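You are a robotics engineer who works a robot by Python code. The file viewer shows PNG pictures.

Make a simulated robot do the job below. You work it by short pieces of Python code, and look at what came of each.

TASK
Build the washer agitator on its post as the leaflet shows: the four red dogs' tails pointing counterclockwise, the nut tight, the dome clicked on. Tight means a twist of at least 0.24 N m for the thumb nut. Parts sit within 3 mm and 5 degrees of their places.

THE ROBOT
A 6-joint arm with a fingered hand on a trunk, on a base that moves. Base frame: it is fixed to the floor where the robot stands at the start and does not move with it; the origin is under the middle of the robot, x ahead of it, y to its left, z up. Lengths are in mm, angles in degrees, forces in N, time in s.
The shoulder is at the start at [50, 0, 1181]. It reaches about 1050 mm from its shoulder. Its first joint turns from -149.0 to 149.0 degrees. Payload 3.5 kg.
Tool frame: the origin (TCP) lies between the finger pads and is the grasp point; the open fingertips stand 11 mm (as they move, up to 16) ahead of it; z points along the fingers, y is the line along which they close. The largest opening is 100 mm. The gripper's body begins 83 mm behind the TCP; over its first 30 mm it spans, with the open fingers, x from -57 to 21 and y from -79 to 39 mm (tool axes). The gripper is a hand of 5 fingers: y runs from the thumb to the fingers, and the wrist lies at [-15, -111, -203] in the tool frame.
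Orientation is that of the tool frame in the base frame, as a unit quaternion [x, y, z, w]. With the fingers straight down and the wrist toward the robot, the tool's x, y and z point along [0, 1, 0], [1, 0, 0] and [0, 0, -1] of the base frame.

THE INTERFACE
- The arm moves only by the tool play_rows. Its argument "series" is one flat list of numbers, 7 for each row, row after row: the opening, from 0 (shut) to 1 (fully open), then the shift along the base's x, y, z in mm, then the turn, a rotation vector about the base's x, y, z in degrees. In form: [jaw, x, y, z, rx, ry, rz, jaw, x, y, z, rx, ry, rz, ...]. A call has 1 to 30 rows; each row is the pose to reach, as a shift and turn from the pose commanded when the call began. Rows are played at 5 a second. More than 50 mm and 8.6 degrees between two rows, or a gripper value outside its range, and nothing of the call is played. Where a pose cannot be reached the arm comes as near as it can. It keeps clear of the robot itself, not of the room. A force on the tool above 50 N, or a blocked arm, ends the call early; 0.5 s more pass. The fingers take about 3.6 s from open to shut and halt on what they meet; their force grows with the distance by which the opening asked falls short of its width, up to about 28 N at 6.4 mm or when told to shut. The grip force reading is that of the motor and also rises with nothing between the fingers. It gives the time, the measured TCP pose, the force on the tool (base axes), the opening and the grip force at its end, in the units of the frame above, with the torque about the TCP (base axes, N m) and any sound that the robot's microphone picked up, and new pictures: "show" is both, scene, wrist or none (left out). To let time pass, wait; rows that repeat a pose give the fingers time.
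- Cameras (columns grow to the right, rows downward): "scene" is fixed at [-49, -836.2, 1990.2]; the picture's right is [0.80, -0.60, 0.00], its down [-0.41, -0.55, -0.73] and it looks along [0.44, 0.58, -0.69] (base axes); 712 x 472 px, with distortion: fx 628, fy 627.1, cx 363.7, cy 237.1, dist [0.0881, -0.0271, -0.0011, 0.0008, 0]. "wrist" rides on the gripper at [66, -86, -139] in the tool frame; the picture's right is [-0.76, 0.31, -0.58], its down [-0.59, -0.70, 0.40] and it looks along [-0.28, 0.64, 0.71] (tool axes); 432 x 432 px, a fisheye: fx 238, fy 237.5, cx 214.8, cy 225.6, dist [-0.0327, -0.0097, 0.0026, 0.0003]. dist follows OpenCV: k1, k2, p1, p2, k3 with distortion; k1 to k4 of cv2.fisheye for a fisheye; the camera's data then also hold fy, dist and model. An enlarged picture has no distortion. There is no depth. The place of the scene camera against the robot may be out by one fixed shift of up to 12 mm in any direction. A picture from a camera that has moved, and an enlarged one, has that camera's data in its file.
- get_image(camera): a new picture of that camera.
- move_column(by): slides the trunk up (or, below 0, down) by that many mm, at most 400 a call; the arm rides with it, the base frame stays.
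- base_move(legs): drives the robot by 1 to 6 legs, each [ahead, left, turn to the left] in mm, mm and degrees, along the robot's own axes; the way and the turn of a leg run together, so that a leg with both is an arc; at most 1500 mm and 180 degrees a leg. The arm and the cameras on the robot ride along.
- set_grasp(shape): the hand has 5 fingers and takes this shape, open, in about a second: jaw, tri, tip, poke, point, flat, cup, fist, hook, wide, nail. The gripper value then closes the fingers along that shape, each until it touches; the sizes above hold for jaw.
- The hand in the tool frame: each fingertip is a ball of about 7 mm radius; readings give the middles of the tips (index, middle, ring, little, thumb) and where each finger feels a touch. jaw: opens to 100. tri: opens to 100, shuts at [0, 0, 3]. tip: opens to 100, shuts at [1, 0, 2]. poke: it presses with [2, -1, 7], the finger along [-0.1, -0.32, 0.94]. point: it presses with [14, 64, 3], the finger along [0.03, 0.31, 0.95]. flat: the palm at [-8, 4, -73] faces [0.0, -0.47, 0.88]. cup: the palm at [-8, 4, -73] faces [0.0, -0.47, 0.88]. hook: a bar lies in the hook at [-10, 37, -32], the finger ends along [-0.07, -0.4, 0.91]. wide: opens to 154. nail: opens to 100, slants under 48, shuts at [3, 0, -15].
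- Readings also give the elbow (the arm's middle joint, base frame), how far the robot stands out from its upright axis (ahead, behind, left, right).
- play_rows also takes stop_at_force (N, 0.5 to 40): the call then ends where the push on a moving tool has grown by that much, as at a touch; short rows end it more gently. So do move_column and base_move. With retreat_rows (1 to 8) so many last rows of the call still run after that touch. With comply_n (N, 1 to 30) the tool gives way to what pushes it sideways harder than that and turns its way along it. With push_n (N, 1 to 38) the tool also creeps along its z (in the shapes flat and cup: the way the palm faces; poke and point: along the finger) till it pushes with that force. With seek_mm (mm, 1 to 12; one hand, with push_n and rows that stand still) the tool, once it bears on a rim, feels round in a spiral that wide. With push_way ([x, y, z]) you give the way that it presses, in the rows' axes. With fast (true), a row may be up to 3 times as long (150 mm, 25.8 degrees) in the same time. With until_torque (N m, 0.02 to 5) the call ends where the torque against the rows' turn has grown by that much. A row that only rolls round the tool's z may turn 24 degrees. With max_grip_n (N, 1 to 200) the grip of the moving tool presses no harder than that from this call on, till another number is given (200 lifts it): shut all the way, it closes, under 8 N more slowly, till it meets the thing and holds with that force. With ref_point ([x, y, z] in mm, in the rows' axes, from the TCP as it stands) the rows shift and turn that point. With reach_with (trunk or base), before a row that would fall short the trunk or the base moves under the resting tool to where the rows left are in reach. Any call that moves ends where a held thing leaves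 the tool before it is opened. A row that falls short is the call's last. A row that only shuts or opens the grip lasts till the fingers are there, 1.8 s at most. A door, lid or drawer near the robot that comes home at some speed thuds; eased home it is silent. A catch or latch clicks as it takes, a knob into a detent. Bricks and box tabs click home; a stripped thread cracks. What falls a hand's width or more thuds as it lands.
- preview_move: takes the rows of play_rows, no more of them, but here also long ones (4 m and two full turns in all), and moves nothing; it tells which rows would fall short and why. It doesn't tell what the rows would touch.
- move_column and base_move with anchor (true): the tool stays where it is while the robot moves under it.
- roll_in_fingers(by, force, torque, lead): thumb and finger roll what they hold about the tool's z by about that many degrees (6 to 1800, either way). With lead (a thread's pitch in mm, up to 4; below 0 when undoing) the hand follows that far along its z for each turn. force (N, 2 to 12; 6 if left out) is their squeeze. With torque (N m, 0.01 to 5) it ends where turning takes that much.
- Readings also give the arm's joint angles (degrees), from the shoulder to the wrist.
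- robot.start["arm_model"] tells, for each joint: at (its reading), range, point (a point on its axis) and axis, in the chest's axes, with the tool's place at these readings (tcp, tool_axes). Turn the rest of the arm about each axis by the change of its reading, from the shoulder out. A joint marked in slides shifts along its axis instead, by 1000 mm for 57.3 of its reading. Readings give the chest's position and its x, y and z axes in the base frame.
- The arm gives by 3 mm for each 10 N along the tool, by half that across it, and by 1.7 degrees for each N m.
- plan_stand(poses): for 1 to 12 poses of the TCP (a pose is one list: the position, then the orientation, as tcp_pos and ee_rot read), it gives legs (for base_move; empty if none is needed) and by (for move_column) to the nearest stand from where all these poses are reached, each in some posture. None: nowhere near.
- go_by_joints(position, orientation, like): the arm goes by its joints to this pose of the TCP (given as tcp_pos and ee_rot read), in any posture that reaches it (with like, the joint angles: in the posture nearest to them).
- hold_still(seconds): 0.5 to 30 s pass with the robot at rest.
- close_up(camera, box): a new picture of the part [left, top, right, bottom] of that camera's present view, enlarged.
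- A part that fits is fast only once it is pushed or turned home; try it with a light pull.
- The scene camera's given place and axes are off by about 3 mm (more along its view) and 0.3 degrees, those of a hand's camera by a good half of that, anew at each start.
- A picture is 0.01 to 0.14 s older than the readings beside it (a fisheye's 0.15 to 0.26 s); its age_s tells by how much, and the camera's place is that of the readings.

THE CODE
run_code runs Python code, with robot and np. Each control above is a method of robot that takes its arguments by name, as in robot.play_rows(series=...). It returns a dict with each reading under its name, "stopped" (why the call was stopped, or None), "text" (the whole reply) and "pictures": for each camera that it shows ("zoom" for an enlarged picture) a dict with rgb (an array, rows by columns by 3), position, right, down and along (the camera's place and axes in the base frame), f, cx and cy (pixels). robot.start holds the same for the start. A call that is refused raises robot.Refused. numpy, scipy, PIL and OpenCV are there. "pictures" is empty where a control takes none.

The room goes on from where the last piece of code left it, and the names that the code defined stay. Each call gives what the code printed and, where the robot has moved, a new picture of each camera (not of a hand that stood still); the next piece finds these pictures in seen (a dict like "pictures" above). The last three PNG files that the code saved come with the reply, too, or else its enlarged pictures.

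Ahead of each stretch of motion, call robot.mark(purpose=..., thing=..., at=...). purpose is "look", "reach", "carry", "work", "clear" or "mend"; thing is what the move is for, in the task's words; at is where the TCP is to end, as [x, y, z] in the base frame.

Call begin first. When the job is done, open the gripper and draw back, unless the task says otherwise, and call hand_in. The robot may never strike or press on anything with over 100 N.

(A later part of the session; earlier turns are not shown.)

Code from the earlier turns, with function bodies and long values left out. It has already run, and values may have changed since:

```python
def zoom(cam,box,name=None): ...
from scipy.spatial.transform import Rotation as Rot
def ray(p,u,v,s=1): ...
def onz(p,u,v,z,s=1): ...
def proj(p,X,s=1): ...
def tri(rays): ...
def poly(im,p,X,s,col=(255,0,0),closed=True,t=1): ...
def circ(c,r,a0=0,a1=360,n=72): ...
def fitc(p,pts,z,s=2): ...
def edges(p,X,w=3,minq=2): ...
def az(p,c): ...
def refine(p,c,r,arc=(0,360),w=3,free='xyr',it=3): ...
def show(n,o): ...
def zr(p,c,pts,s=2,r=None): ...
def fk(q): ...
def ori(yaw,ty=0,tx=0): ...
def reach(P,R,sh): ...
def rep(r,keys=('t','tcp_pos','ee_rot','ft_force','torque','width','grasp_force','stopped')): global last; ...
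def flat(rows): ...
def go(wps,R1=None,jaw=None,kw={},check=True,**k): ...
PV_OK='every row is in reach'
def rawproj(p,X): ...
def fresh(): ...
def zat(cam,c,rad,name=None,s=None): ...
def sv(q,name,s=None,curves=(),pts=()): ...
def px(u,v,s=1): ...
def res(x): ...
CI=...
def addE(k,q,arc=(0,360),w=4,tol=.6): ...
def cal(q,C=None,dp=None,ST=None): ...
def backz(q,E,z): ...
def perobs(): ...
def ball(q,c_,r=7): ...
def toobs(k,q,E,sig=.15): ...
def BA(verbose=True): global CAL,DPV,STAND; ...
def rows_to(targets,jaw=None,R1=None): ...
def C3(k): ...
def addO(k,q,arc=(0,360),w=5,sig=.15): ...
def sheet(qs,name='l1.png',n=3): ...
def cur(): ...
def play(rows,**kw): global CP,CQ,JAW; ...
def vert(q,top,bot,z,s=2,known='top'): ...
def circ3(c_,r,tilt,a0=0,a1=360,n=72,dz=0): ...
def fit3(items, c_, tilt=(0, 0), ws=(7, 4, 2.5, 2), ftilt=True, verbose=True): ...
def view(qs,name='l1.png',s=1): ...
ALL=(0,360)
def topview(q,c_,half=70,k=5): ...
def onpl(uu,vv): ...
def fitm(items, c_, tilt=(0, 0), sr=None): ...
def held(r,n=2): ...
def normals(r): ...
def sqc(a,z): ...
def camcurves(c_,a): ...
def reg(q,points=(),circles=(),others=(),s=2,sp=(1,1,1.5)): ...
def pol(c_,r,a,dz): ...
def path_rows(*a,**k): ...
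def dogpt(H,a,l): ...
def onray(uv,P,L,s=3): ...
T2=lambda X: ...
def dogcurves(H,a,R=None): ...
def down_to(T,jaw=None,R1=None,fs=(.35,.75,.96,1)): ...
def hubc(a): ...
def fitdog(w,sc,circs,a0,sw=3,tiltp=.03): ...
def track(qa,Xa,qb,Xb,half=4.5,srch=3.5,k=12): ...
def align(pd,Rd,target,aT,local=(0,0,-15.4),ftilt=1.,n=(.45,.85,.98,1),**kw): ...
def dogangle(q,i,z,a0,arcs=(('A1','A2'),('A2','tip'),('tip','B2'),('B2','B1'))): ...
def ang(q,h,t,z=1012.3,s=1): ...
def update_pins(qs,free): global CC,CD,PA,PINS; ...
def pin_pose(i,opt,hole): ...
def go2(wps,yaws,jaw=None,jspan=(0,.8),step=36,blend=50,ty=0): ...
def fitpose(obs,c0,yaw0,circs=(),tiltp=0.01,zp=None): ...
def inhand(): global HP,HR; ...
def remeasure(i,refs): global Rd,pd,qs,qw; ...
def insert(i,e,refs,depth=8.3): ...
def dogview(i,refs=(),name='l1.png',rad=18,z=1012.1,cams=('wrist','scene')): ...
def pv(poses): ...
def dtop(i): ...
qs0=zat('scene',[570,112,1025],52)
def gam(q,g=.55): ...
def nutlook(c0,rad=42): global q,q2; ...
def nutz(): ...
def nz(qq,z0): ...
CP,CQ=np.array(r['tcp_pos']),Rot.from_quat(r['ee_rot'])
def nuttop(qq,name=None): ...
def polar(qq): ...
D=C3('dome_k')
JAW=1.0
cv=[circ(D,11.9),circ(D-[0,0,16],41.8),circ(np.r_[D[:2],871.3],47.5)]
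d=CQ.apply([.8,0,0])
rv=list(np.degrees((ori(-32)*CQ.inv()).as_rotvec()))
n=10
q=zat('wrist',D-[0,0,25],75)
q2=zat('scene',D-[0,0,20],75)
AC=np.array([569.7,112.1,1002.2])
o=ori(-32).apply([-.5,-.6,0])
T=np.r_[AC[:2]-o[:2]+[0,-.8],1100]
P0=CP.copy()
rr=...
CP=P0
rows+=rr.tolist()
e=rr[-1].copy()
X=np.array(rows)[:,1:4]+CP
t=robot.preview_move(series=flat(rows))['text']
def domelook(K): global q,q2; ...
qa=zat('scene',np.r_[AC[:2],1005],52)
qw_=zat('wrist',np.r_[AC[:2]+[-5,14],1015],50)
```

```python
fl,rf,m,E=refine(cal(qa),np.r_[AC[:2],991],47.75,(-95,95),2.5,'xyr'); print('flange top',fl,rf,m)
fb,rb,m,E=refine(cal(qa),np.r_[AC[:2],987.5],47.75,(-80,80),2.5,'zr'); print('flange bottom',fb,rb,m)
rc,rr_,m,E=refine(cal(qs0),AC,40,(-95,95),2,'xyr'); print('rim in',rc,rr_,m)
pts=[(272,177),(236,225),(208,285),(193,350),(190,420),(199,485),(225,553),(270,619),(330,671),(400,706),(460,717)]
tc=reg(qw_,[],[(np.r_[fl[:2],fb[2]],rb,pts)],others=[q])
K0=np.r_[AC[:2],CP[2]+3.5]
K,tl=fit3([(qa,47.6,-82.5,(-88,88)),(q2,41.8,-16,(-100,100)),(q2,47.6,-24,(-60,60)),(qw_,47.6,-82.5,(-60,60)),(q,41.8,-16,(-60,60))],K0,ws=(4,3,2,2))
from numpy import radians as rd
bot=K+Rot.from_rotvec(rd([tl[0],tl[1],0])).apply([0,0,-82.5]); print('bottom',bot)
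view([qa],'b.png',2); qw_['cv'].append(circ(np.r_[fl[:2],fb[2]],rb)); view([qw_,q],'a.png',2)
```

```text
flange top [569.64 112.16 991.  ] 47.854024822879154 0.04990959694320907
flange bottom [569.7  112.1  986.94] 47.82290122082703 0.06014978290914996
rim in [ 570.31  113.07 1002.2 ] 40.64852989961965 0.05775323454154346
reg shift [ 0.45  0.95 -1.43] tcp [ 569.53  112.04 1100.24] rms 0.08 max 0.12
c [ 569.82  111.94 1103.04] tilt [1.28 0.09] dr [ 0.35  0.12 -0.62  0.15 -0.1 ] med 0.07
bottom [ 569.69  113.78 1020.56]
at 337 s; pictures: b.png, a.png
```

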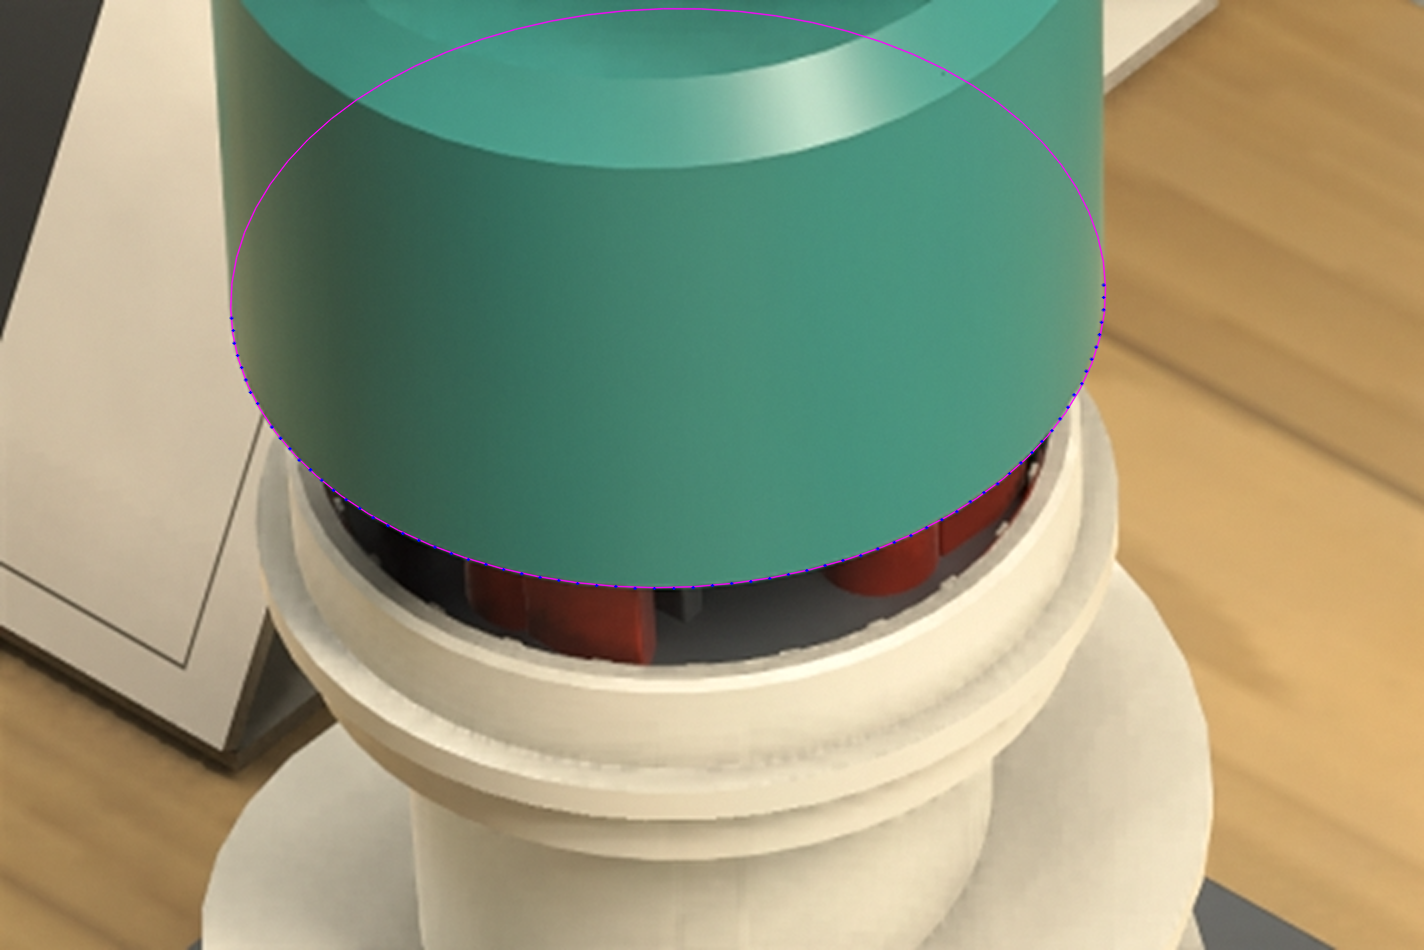

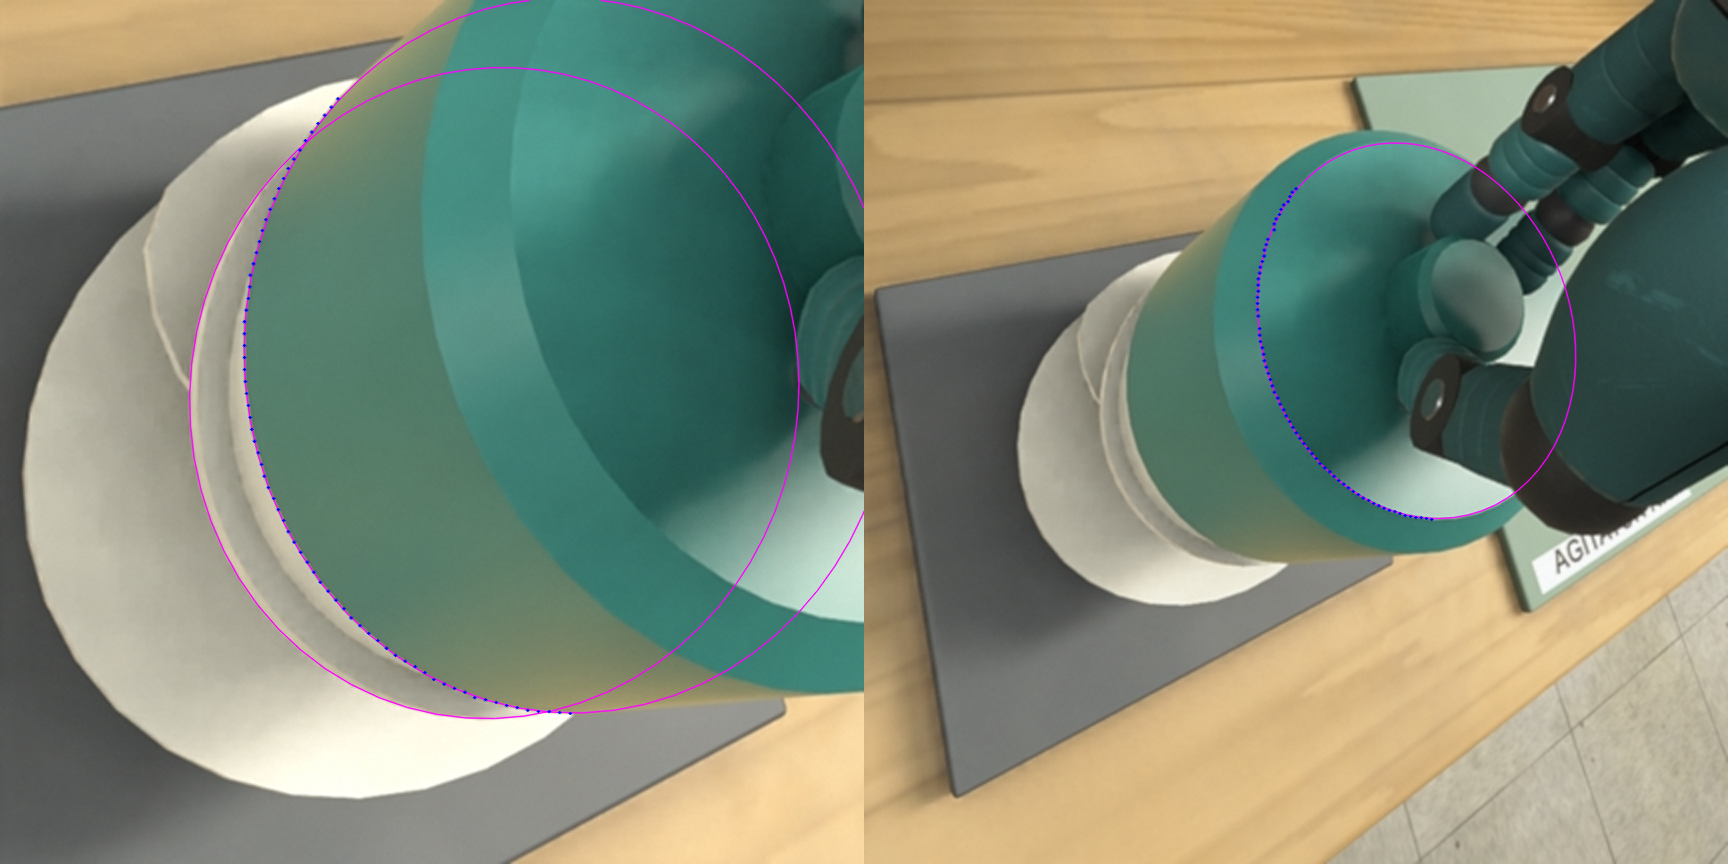

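```python
z0=CP[2]; K1=K.copy()
zs=[4,8.5,13,16,18,20,22,24,26,28,30,31.5]
rows=[[JAW,0,-.05,-z,-1.1*min(1,z/8),0,0] for z in zs]
r=play(rows,stop_at_force=4)
print(z0-CP[2])
fresh(); qa=zat('scene',np.r_[AC[:2],1005],52); sv(cal(qa),'b.png',2,[circ(np.r_[fl[:2],z],47.9,az(cal(qa),fl)-90,az(cal(qa),fl)+90) for z in (991,996,1001)])
qw_=zat('wrist',np.r_[AC[:2]+[-5,14],1015],60); sv(cal(qw_),'a.png',2)
```

```text
t: 340.3; tcp_pos: [568.4, 112.1, 1071.9]; ee_rot: [0.875, 0.484, -0.003, 0.008]; ft_force: [0.3, 0.3, 0.8]; torque: [0.0, 0.01, -0.03]; width: 19.9; grasp_force: 14.2; fingertips: [[8.6, 16.8, 4.4], [-9.0, 15.0, 3.6], [-23.1, -19.1, -55.2], [-31.3, -17.2, -62.4], [-0.9, -18.7, 2.0]]; touch: [[6.4, 11.8, 4.3], [-6.9, 11.5, 3.8], -, -, [-0.2, -13.9, 3.2]]; stopped in row 12: the force on the tool changed by as much as was asked; the commanded pose now lies on the row's line, as far along as the tool got
28.25
at 340 s; pictures: scene, wrist, b.png, a.png
```

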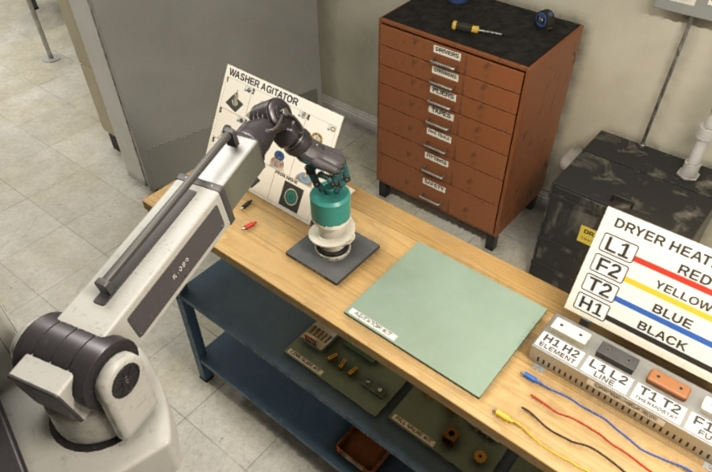

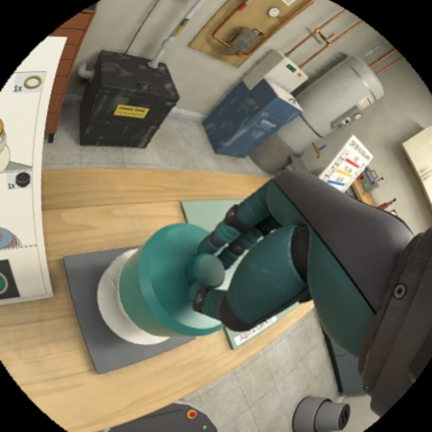

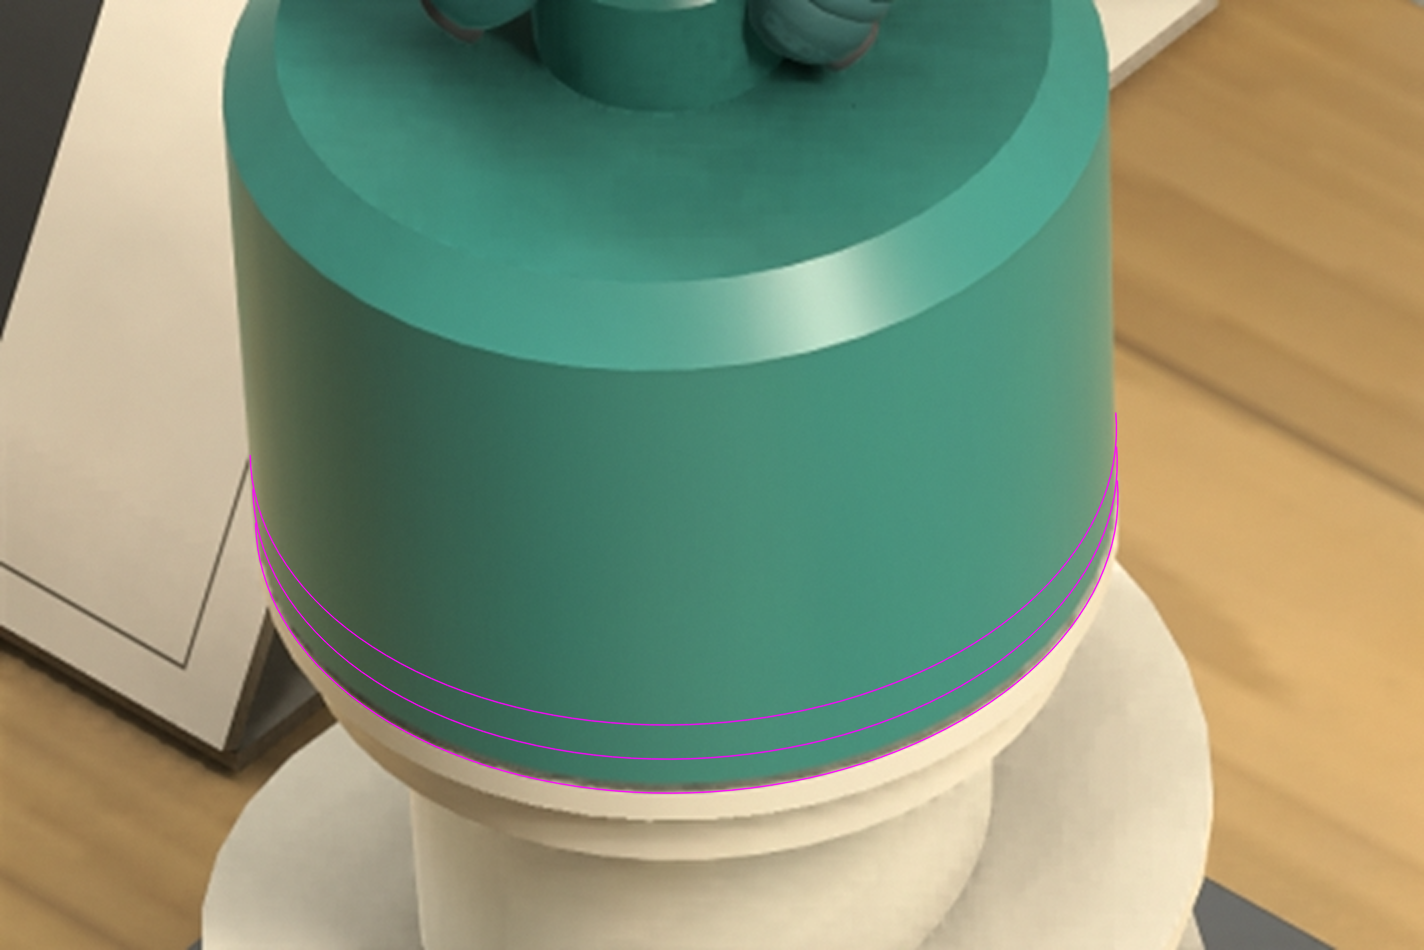

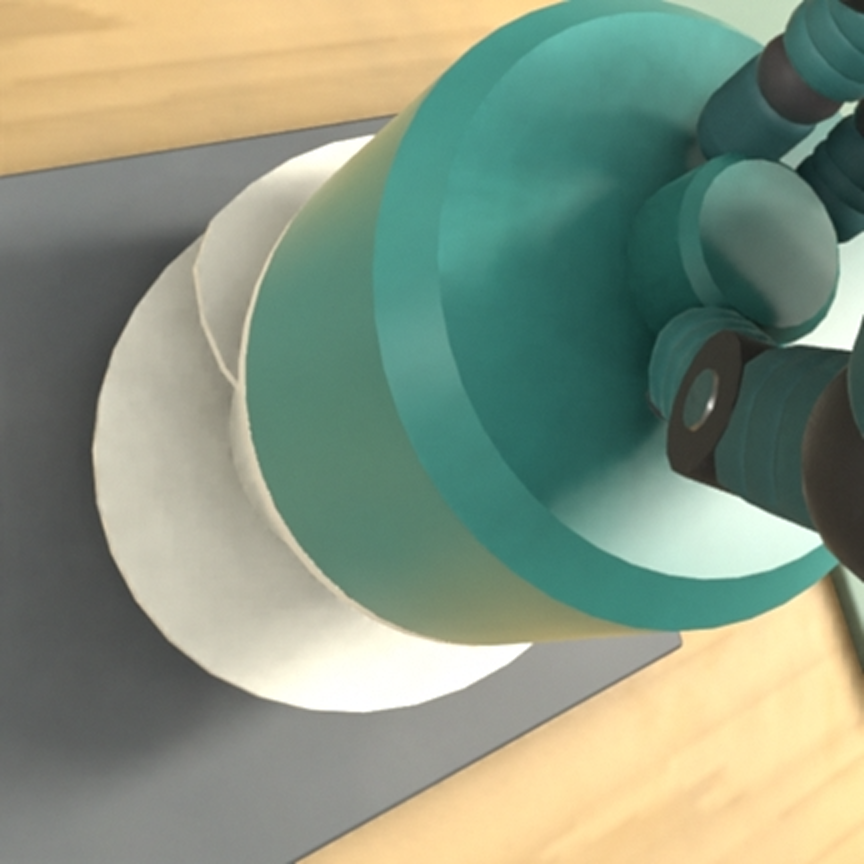

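```python
robot.mark(purpose='work',thing='dome',at=[float(CP[0]),float(CP[1]),float(CP[2]-3)])
zt=CP[2]
rows=[[JAW,0,0,-z,0,0,0] for z in (1.5,3,4.5,6,7.3,8.6,9.8,11,12,13)]
r=play(rows,stop_at_force=25,max_grip_n=20); print(r['text'][-260:])
fresh(); qa=zat('scene',np.r_[AC[:2],1020],60); sv(cal(qa),'b.png',2)
```

```text
t: 342.4; tcp_pos: [569.7, 110.8, 1068.5]; ee_rot: [0.875, 0.484, -0.001, 0.009]; ft_force: [-0.9, 0.4, 24.3]; torque: [0.03, 0.02, 0.03]; width: 19.4; grasp_force: 20.0; fingertips: [[8.9, 14.5, 3.9], [-8.5, 15.4, 3.2], [-23.1, -19.1, -55.2], [-31.3, -17.2, -62.4], [-0.9, -18.7, 2.0]]; touch: [[7.6, 11.5, 3.9], [-6.8, 10.7, 2.8], -, -, [-0.3, -14.3, 2.4]]; heard: snap
travel left (down, up): [-676.0, 34.0]
robot x, y, heading: [-98.9, -119.3, -0.2]
stands out: [712.0, 342.0, 362.0, 310.0]
chest position: [-102.5, -114.7, 1181.7]
chest axes: [[1.0, -0.0029, 0.0024], [0.0029, 1.0, -0.0007], [-0.0024, 0.0007, 1.0]]
heard: snap
at 342 s; pictures: scene, wrist, b.png
```

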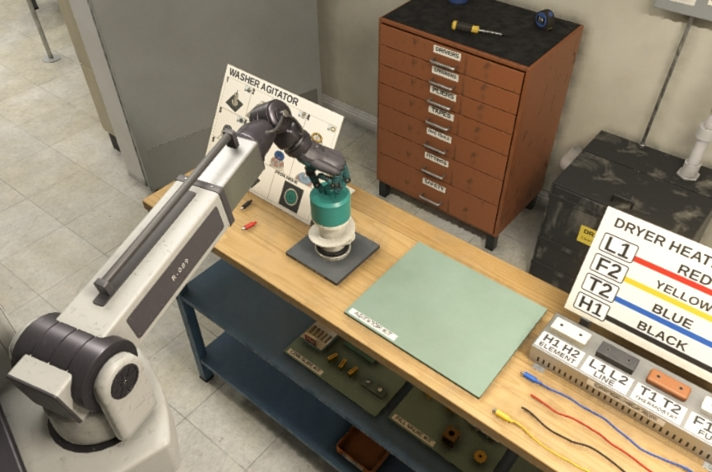

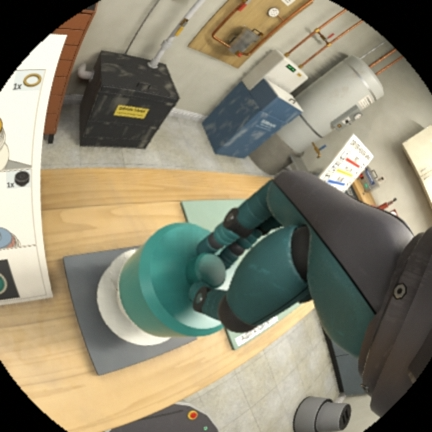

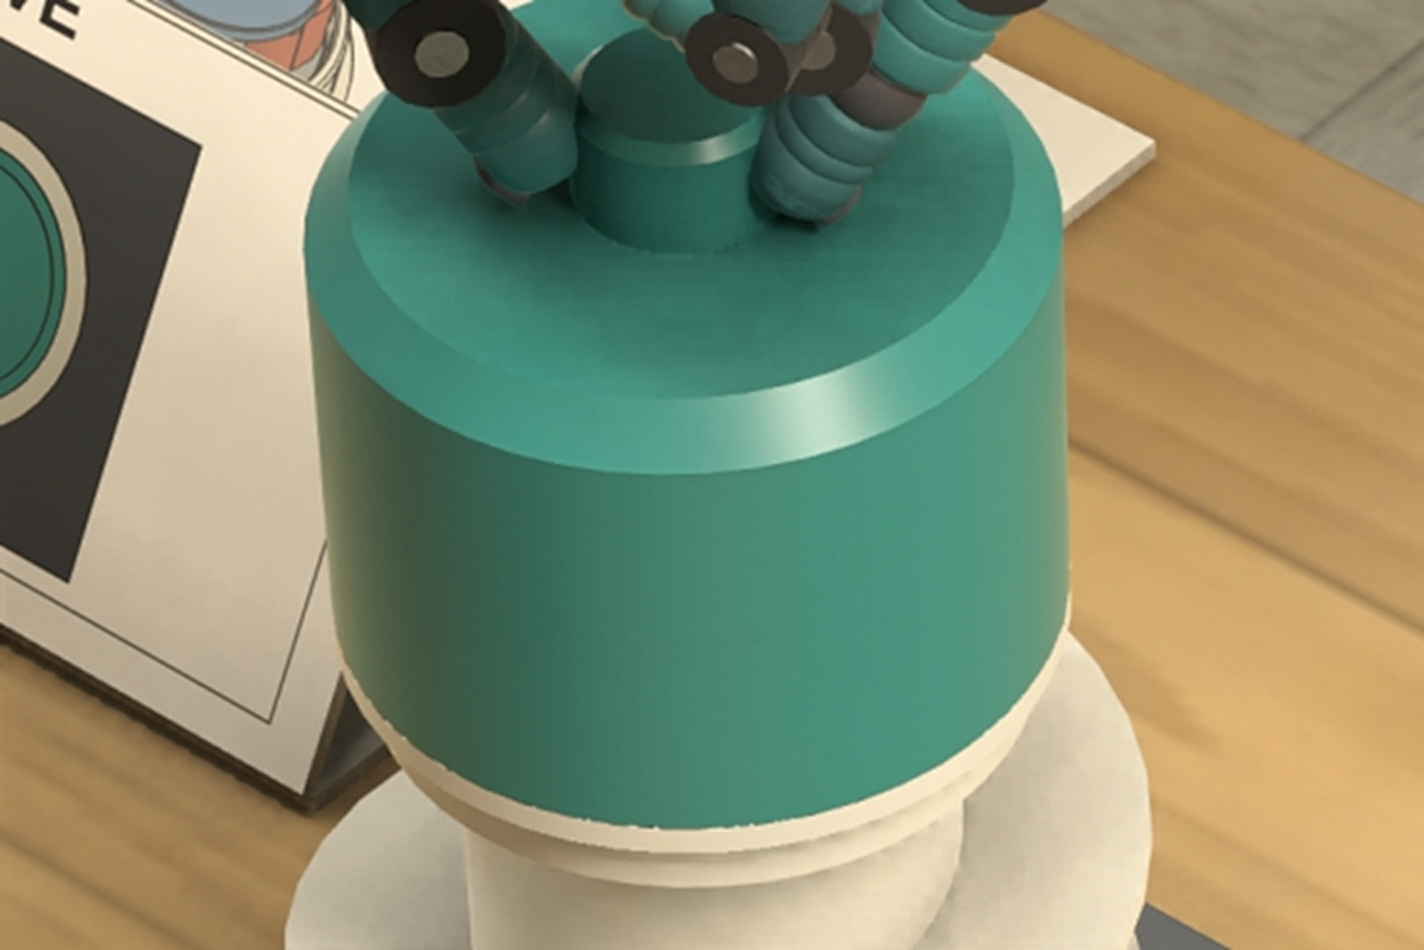

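```python
rows=[[JAW,0,0,z,0,0,0] for z in (4,8,10,11.2,11.2,11.2)]
r=play(rows)
fresh(); qa2=zat('scene',np.r_[AC[:2],1020],60); sv(cal(qa2),'b.png',2)
```

```text
t: 343.7; tcp_pos: [570.8, 112.0, 1069.5]; ee_rot: [0.875, 0.483, -0.003, 0.009]; ft_force: [-0.7, 0.2, 3.0]; mean force: [0.03, -0.49, 2.25]; torque: [-0.03, 0.01, 0.02]; width: 18.5; grasp_force: 20.3; fingertips: [[8.9, 14.5, 3.9], [-8.5, 15.4, 3.2], [-23.1, -19.1, -55.2], [-31.3, -17.2, -62.4], [-0.9, -18.7, 2.0]]; touch: [[6.7, 12.0, 4.4], [-7.6, 11.5, 2.7], -, -, [0.0, -13.4, 2.1]]
at 344 s; pictures: scene, wrist, b.png
```

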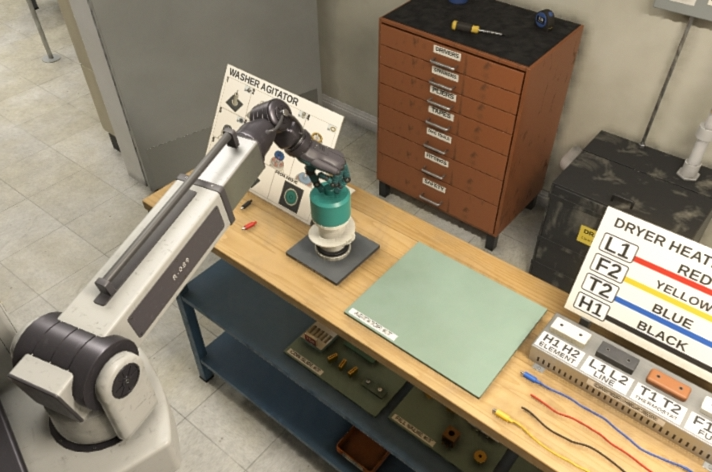

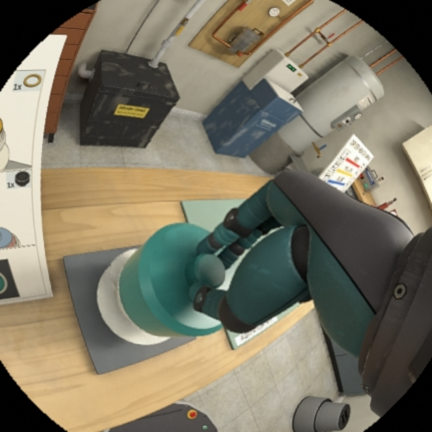

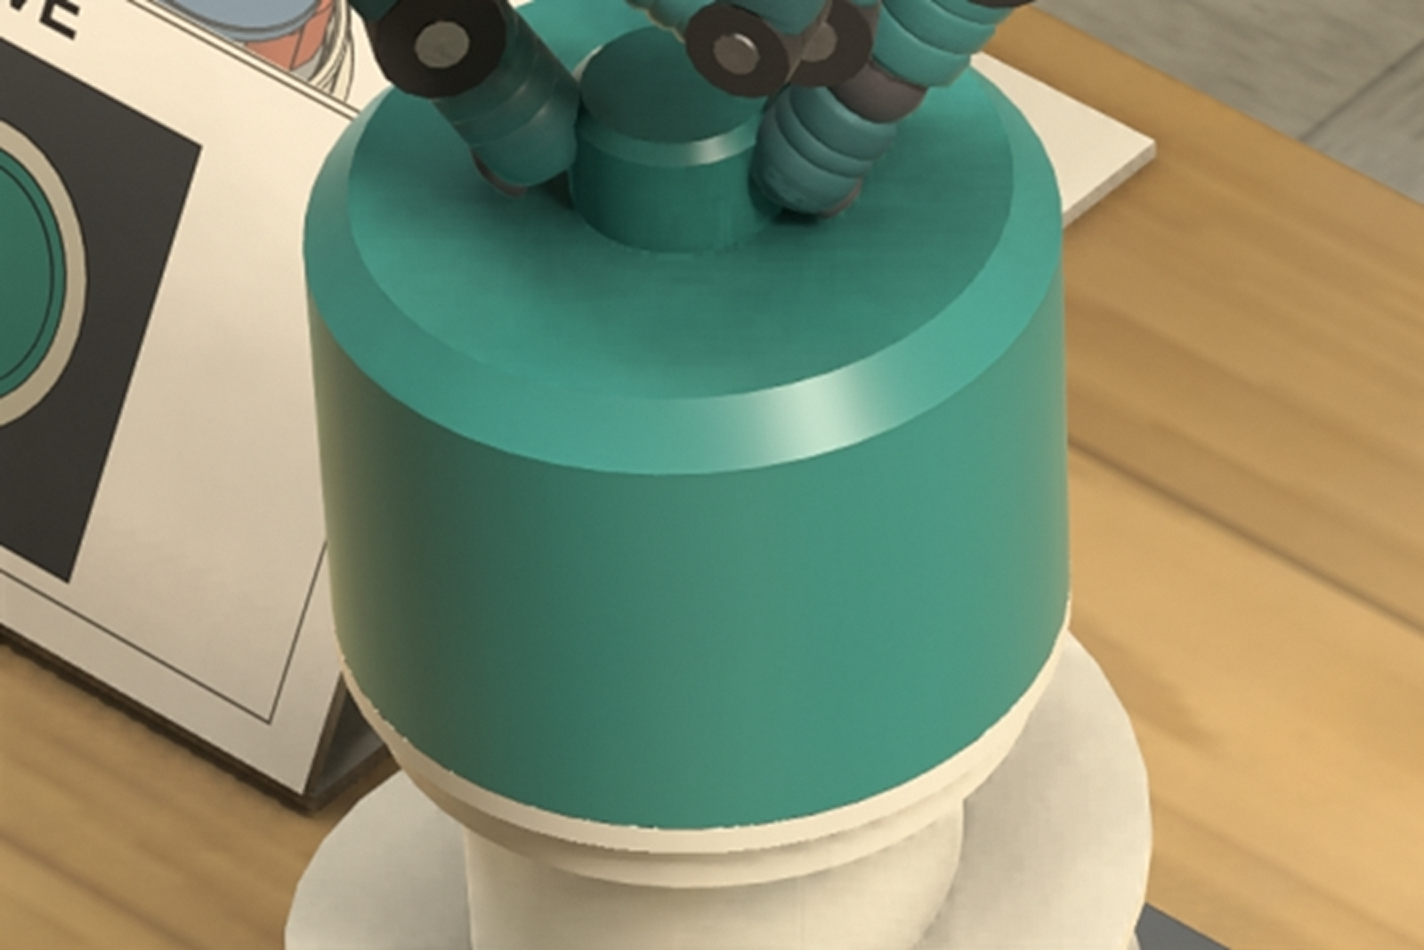

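```python
rows=[[JAW,0,0,z,0,0,0] for z in (1.7,3.2,3.2,3.2)]
r=play(rows)
fresh(); qa3=zat('scene',np.r_[AC[:2],1020],60); sv(cal(qa3),'b.png',2)
```

```text
t: 344.6; tcp_pos: [570.7, 111.6, 1070.8]; ee_rot: [0.876, 0.482, -0.004, 0.008]; ft_force: [-0.7, -0.5, -4.5]; mean force: [-0.37, -0.18, -4.02]; torque: [0.02, 0.0, -0.03]; width: 18.1; grasp_force: 20.5; fingertips: [[8.9, 14.5, 3.9], [-8.5, 15.4, 3.2], [-23.1, -19.1, -55.2], [-31.3, -17.2, -62.4], [-0.9, -18.7, 2.0]]; touch: [[7.4, 11.9, 3.6], [-7.1, 12.0, 2.7], -, -, [0.5, -13.8, 2.0]]
at 345 s; pictures: scene, wrist, b.png
```

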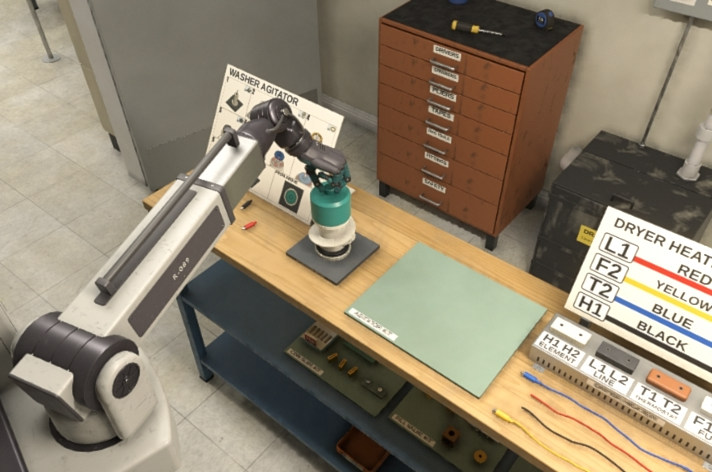

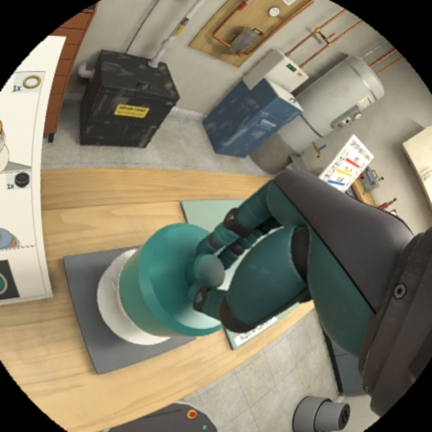

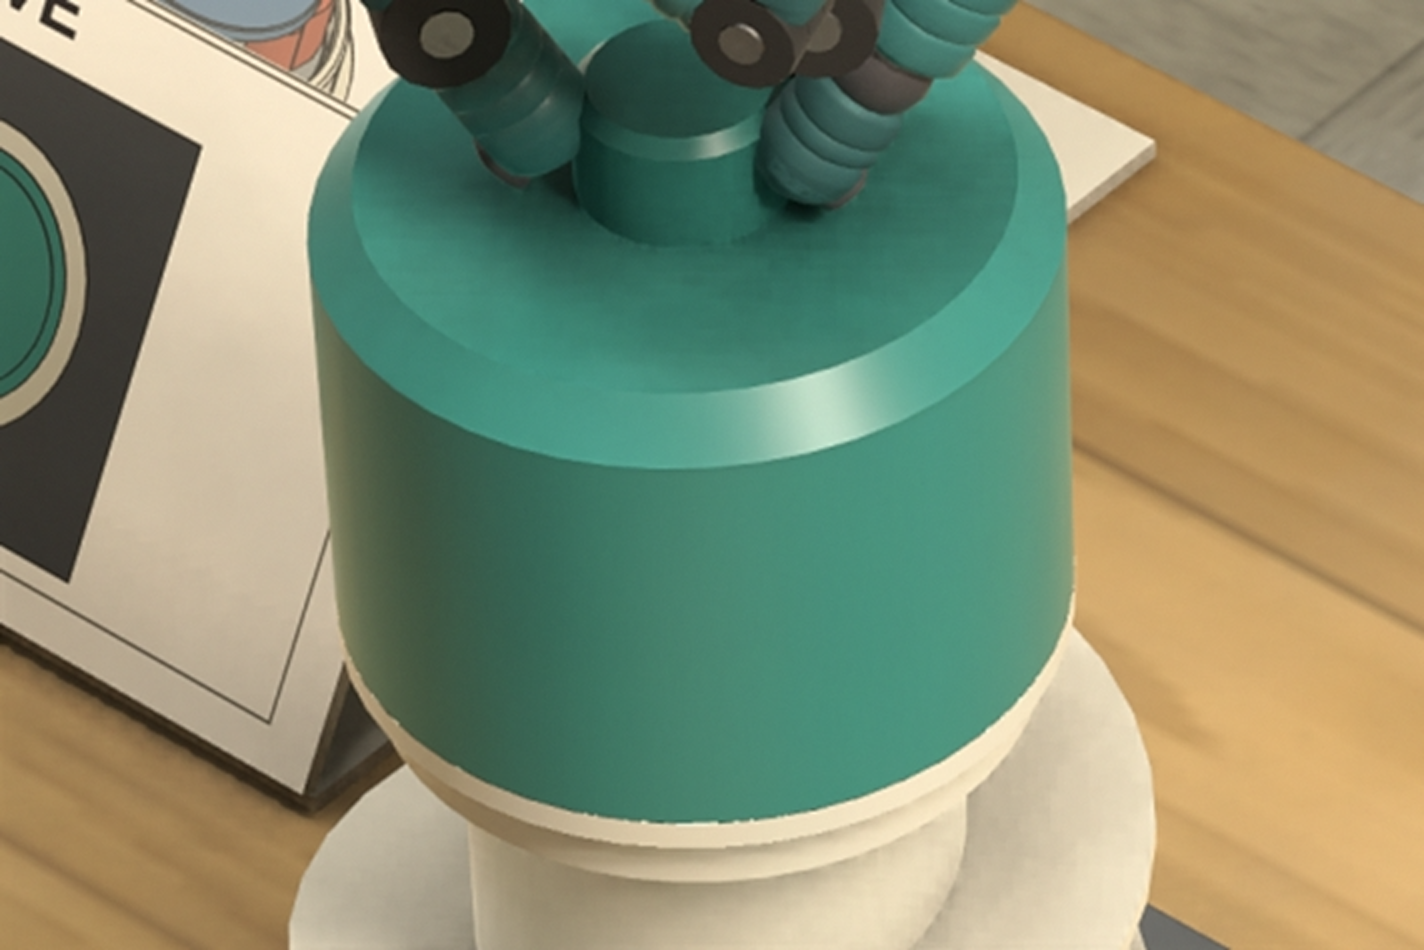

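```python
T=np.array([575.,10,1190])
robot.mark(purpose='clear',thing='dome',at=[float(x) for x in T])
r=play([[JAW,0,0,-2.5,0,0,0],[.38,0,0,-2.5,0,0,0]])
assert r['width']>33 and r['grasp_force']<1
r=go([[CP[0],CP[1],1125],T],ori(-32),jaw=.6,step=34,blend=25,jspan=(.25,1))
fresh(); qf=zat('scene',[570,112,965],125); sv(cal(qf),'a.png',2)
qg=zat('wrist',[570,112,965],125); sv(cal(qg),'b.png',2)
qh=zat('scene',np.r_[AC[:2],1030],70)
K,tl=fit3([(qh,47.9,-82.5,(-85,85)),(qh,41.8,-16,ALL),(qh,11.9,0,(-100,100))],np.r_[AC[:2],1073.4],ws=(3,2,2))
```

```text
t: 346.1; tcp_pos: [571.0, 111.0, 1070.4]; ee_rot: [0.875, 0.483, -0.003, 0.009]; ft_force: [-0.1, 0.5, 0.3]; torque: [0.01, -0.05, 0.01]; width: 38.7; grasp_force: 0.0; fingertips: [[8.5, 26.2, 4.0], [-9.5, 26.0, 2.6], [-22.7, -18.0, -46.1], [-33.1, -17.8, -52.2], [0.2, -27.5, 1.9]]
t: 348.0; tcp_pos: [574.8, 10.4, 1190.5]; ee_rot: [0.875, 0.484, 0.0, 0.002]; ft_force: [0.4, -0.5, -0.2]; torque: [-0.01, 0.01, 0.0]; width: 59.5; grasp_force: 0.0; fingertips: [[8.4, 36.9, 4.0], [-8.5, 36.3, 3.7], [-23.3, -16.2, -40.7], [-34.4, -16.6, -49.5], [-0.3, -38.1, 3.4]]
c [ 569.93  111.47 1073.93] tilt [-0.02  0.03] dr [-0.13  0.13  0.06] med 0.04
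at 348 s; pictures: scene, wrist, a.png, b.png
```

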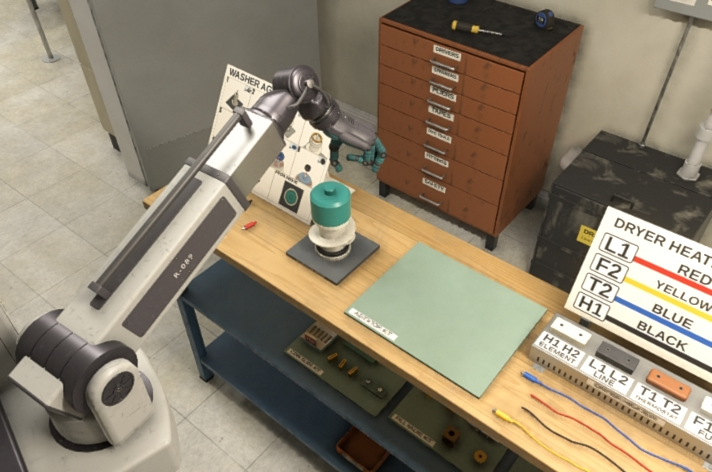

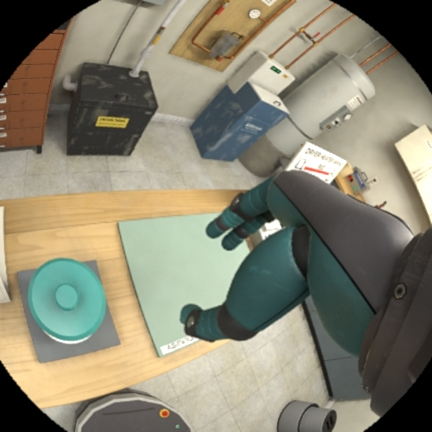

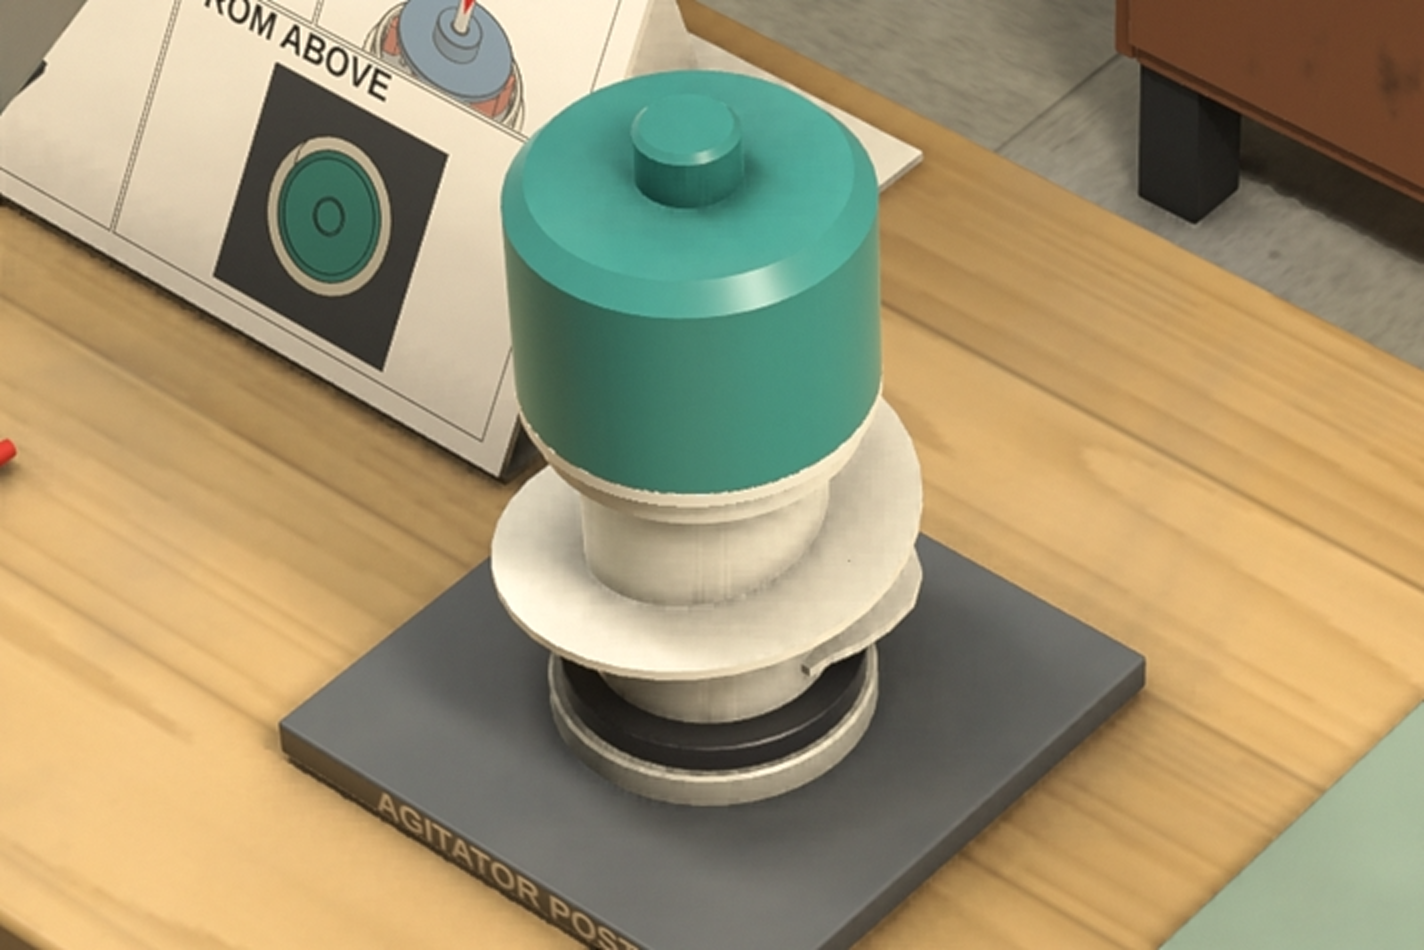

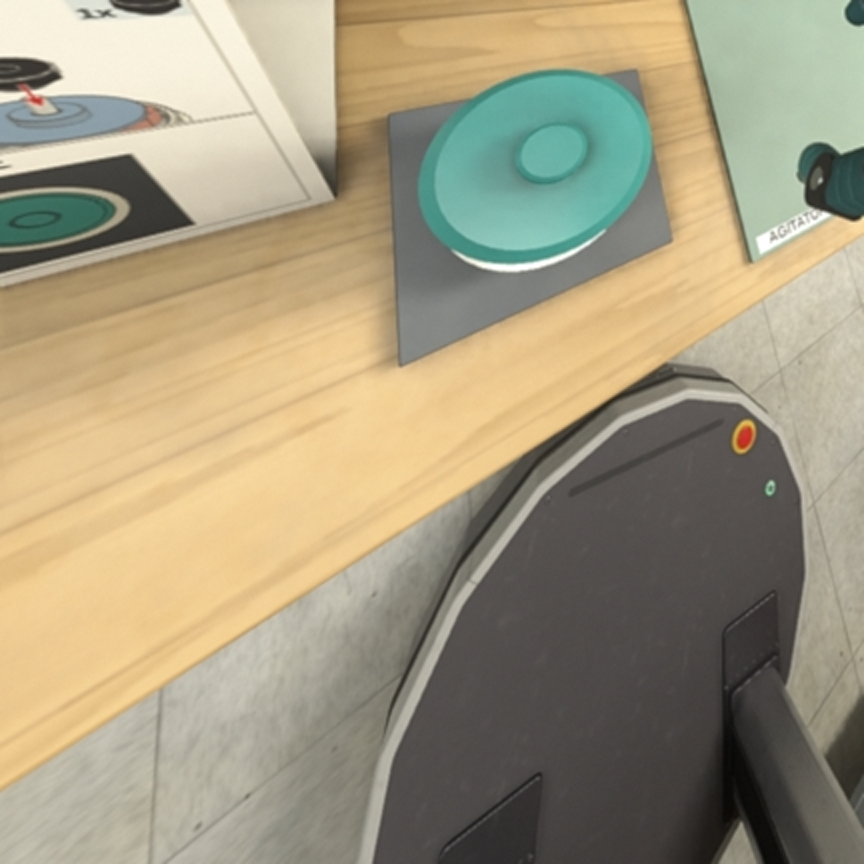

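Request:
hand_in()

```text
Handed in.
```

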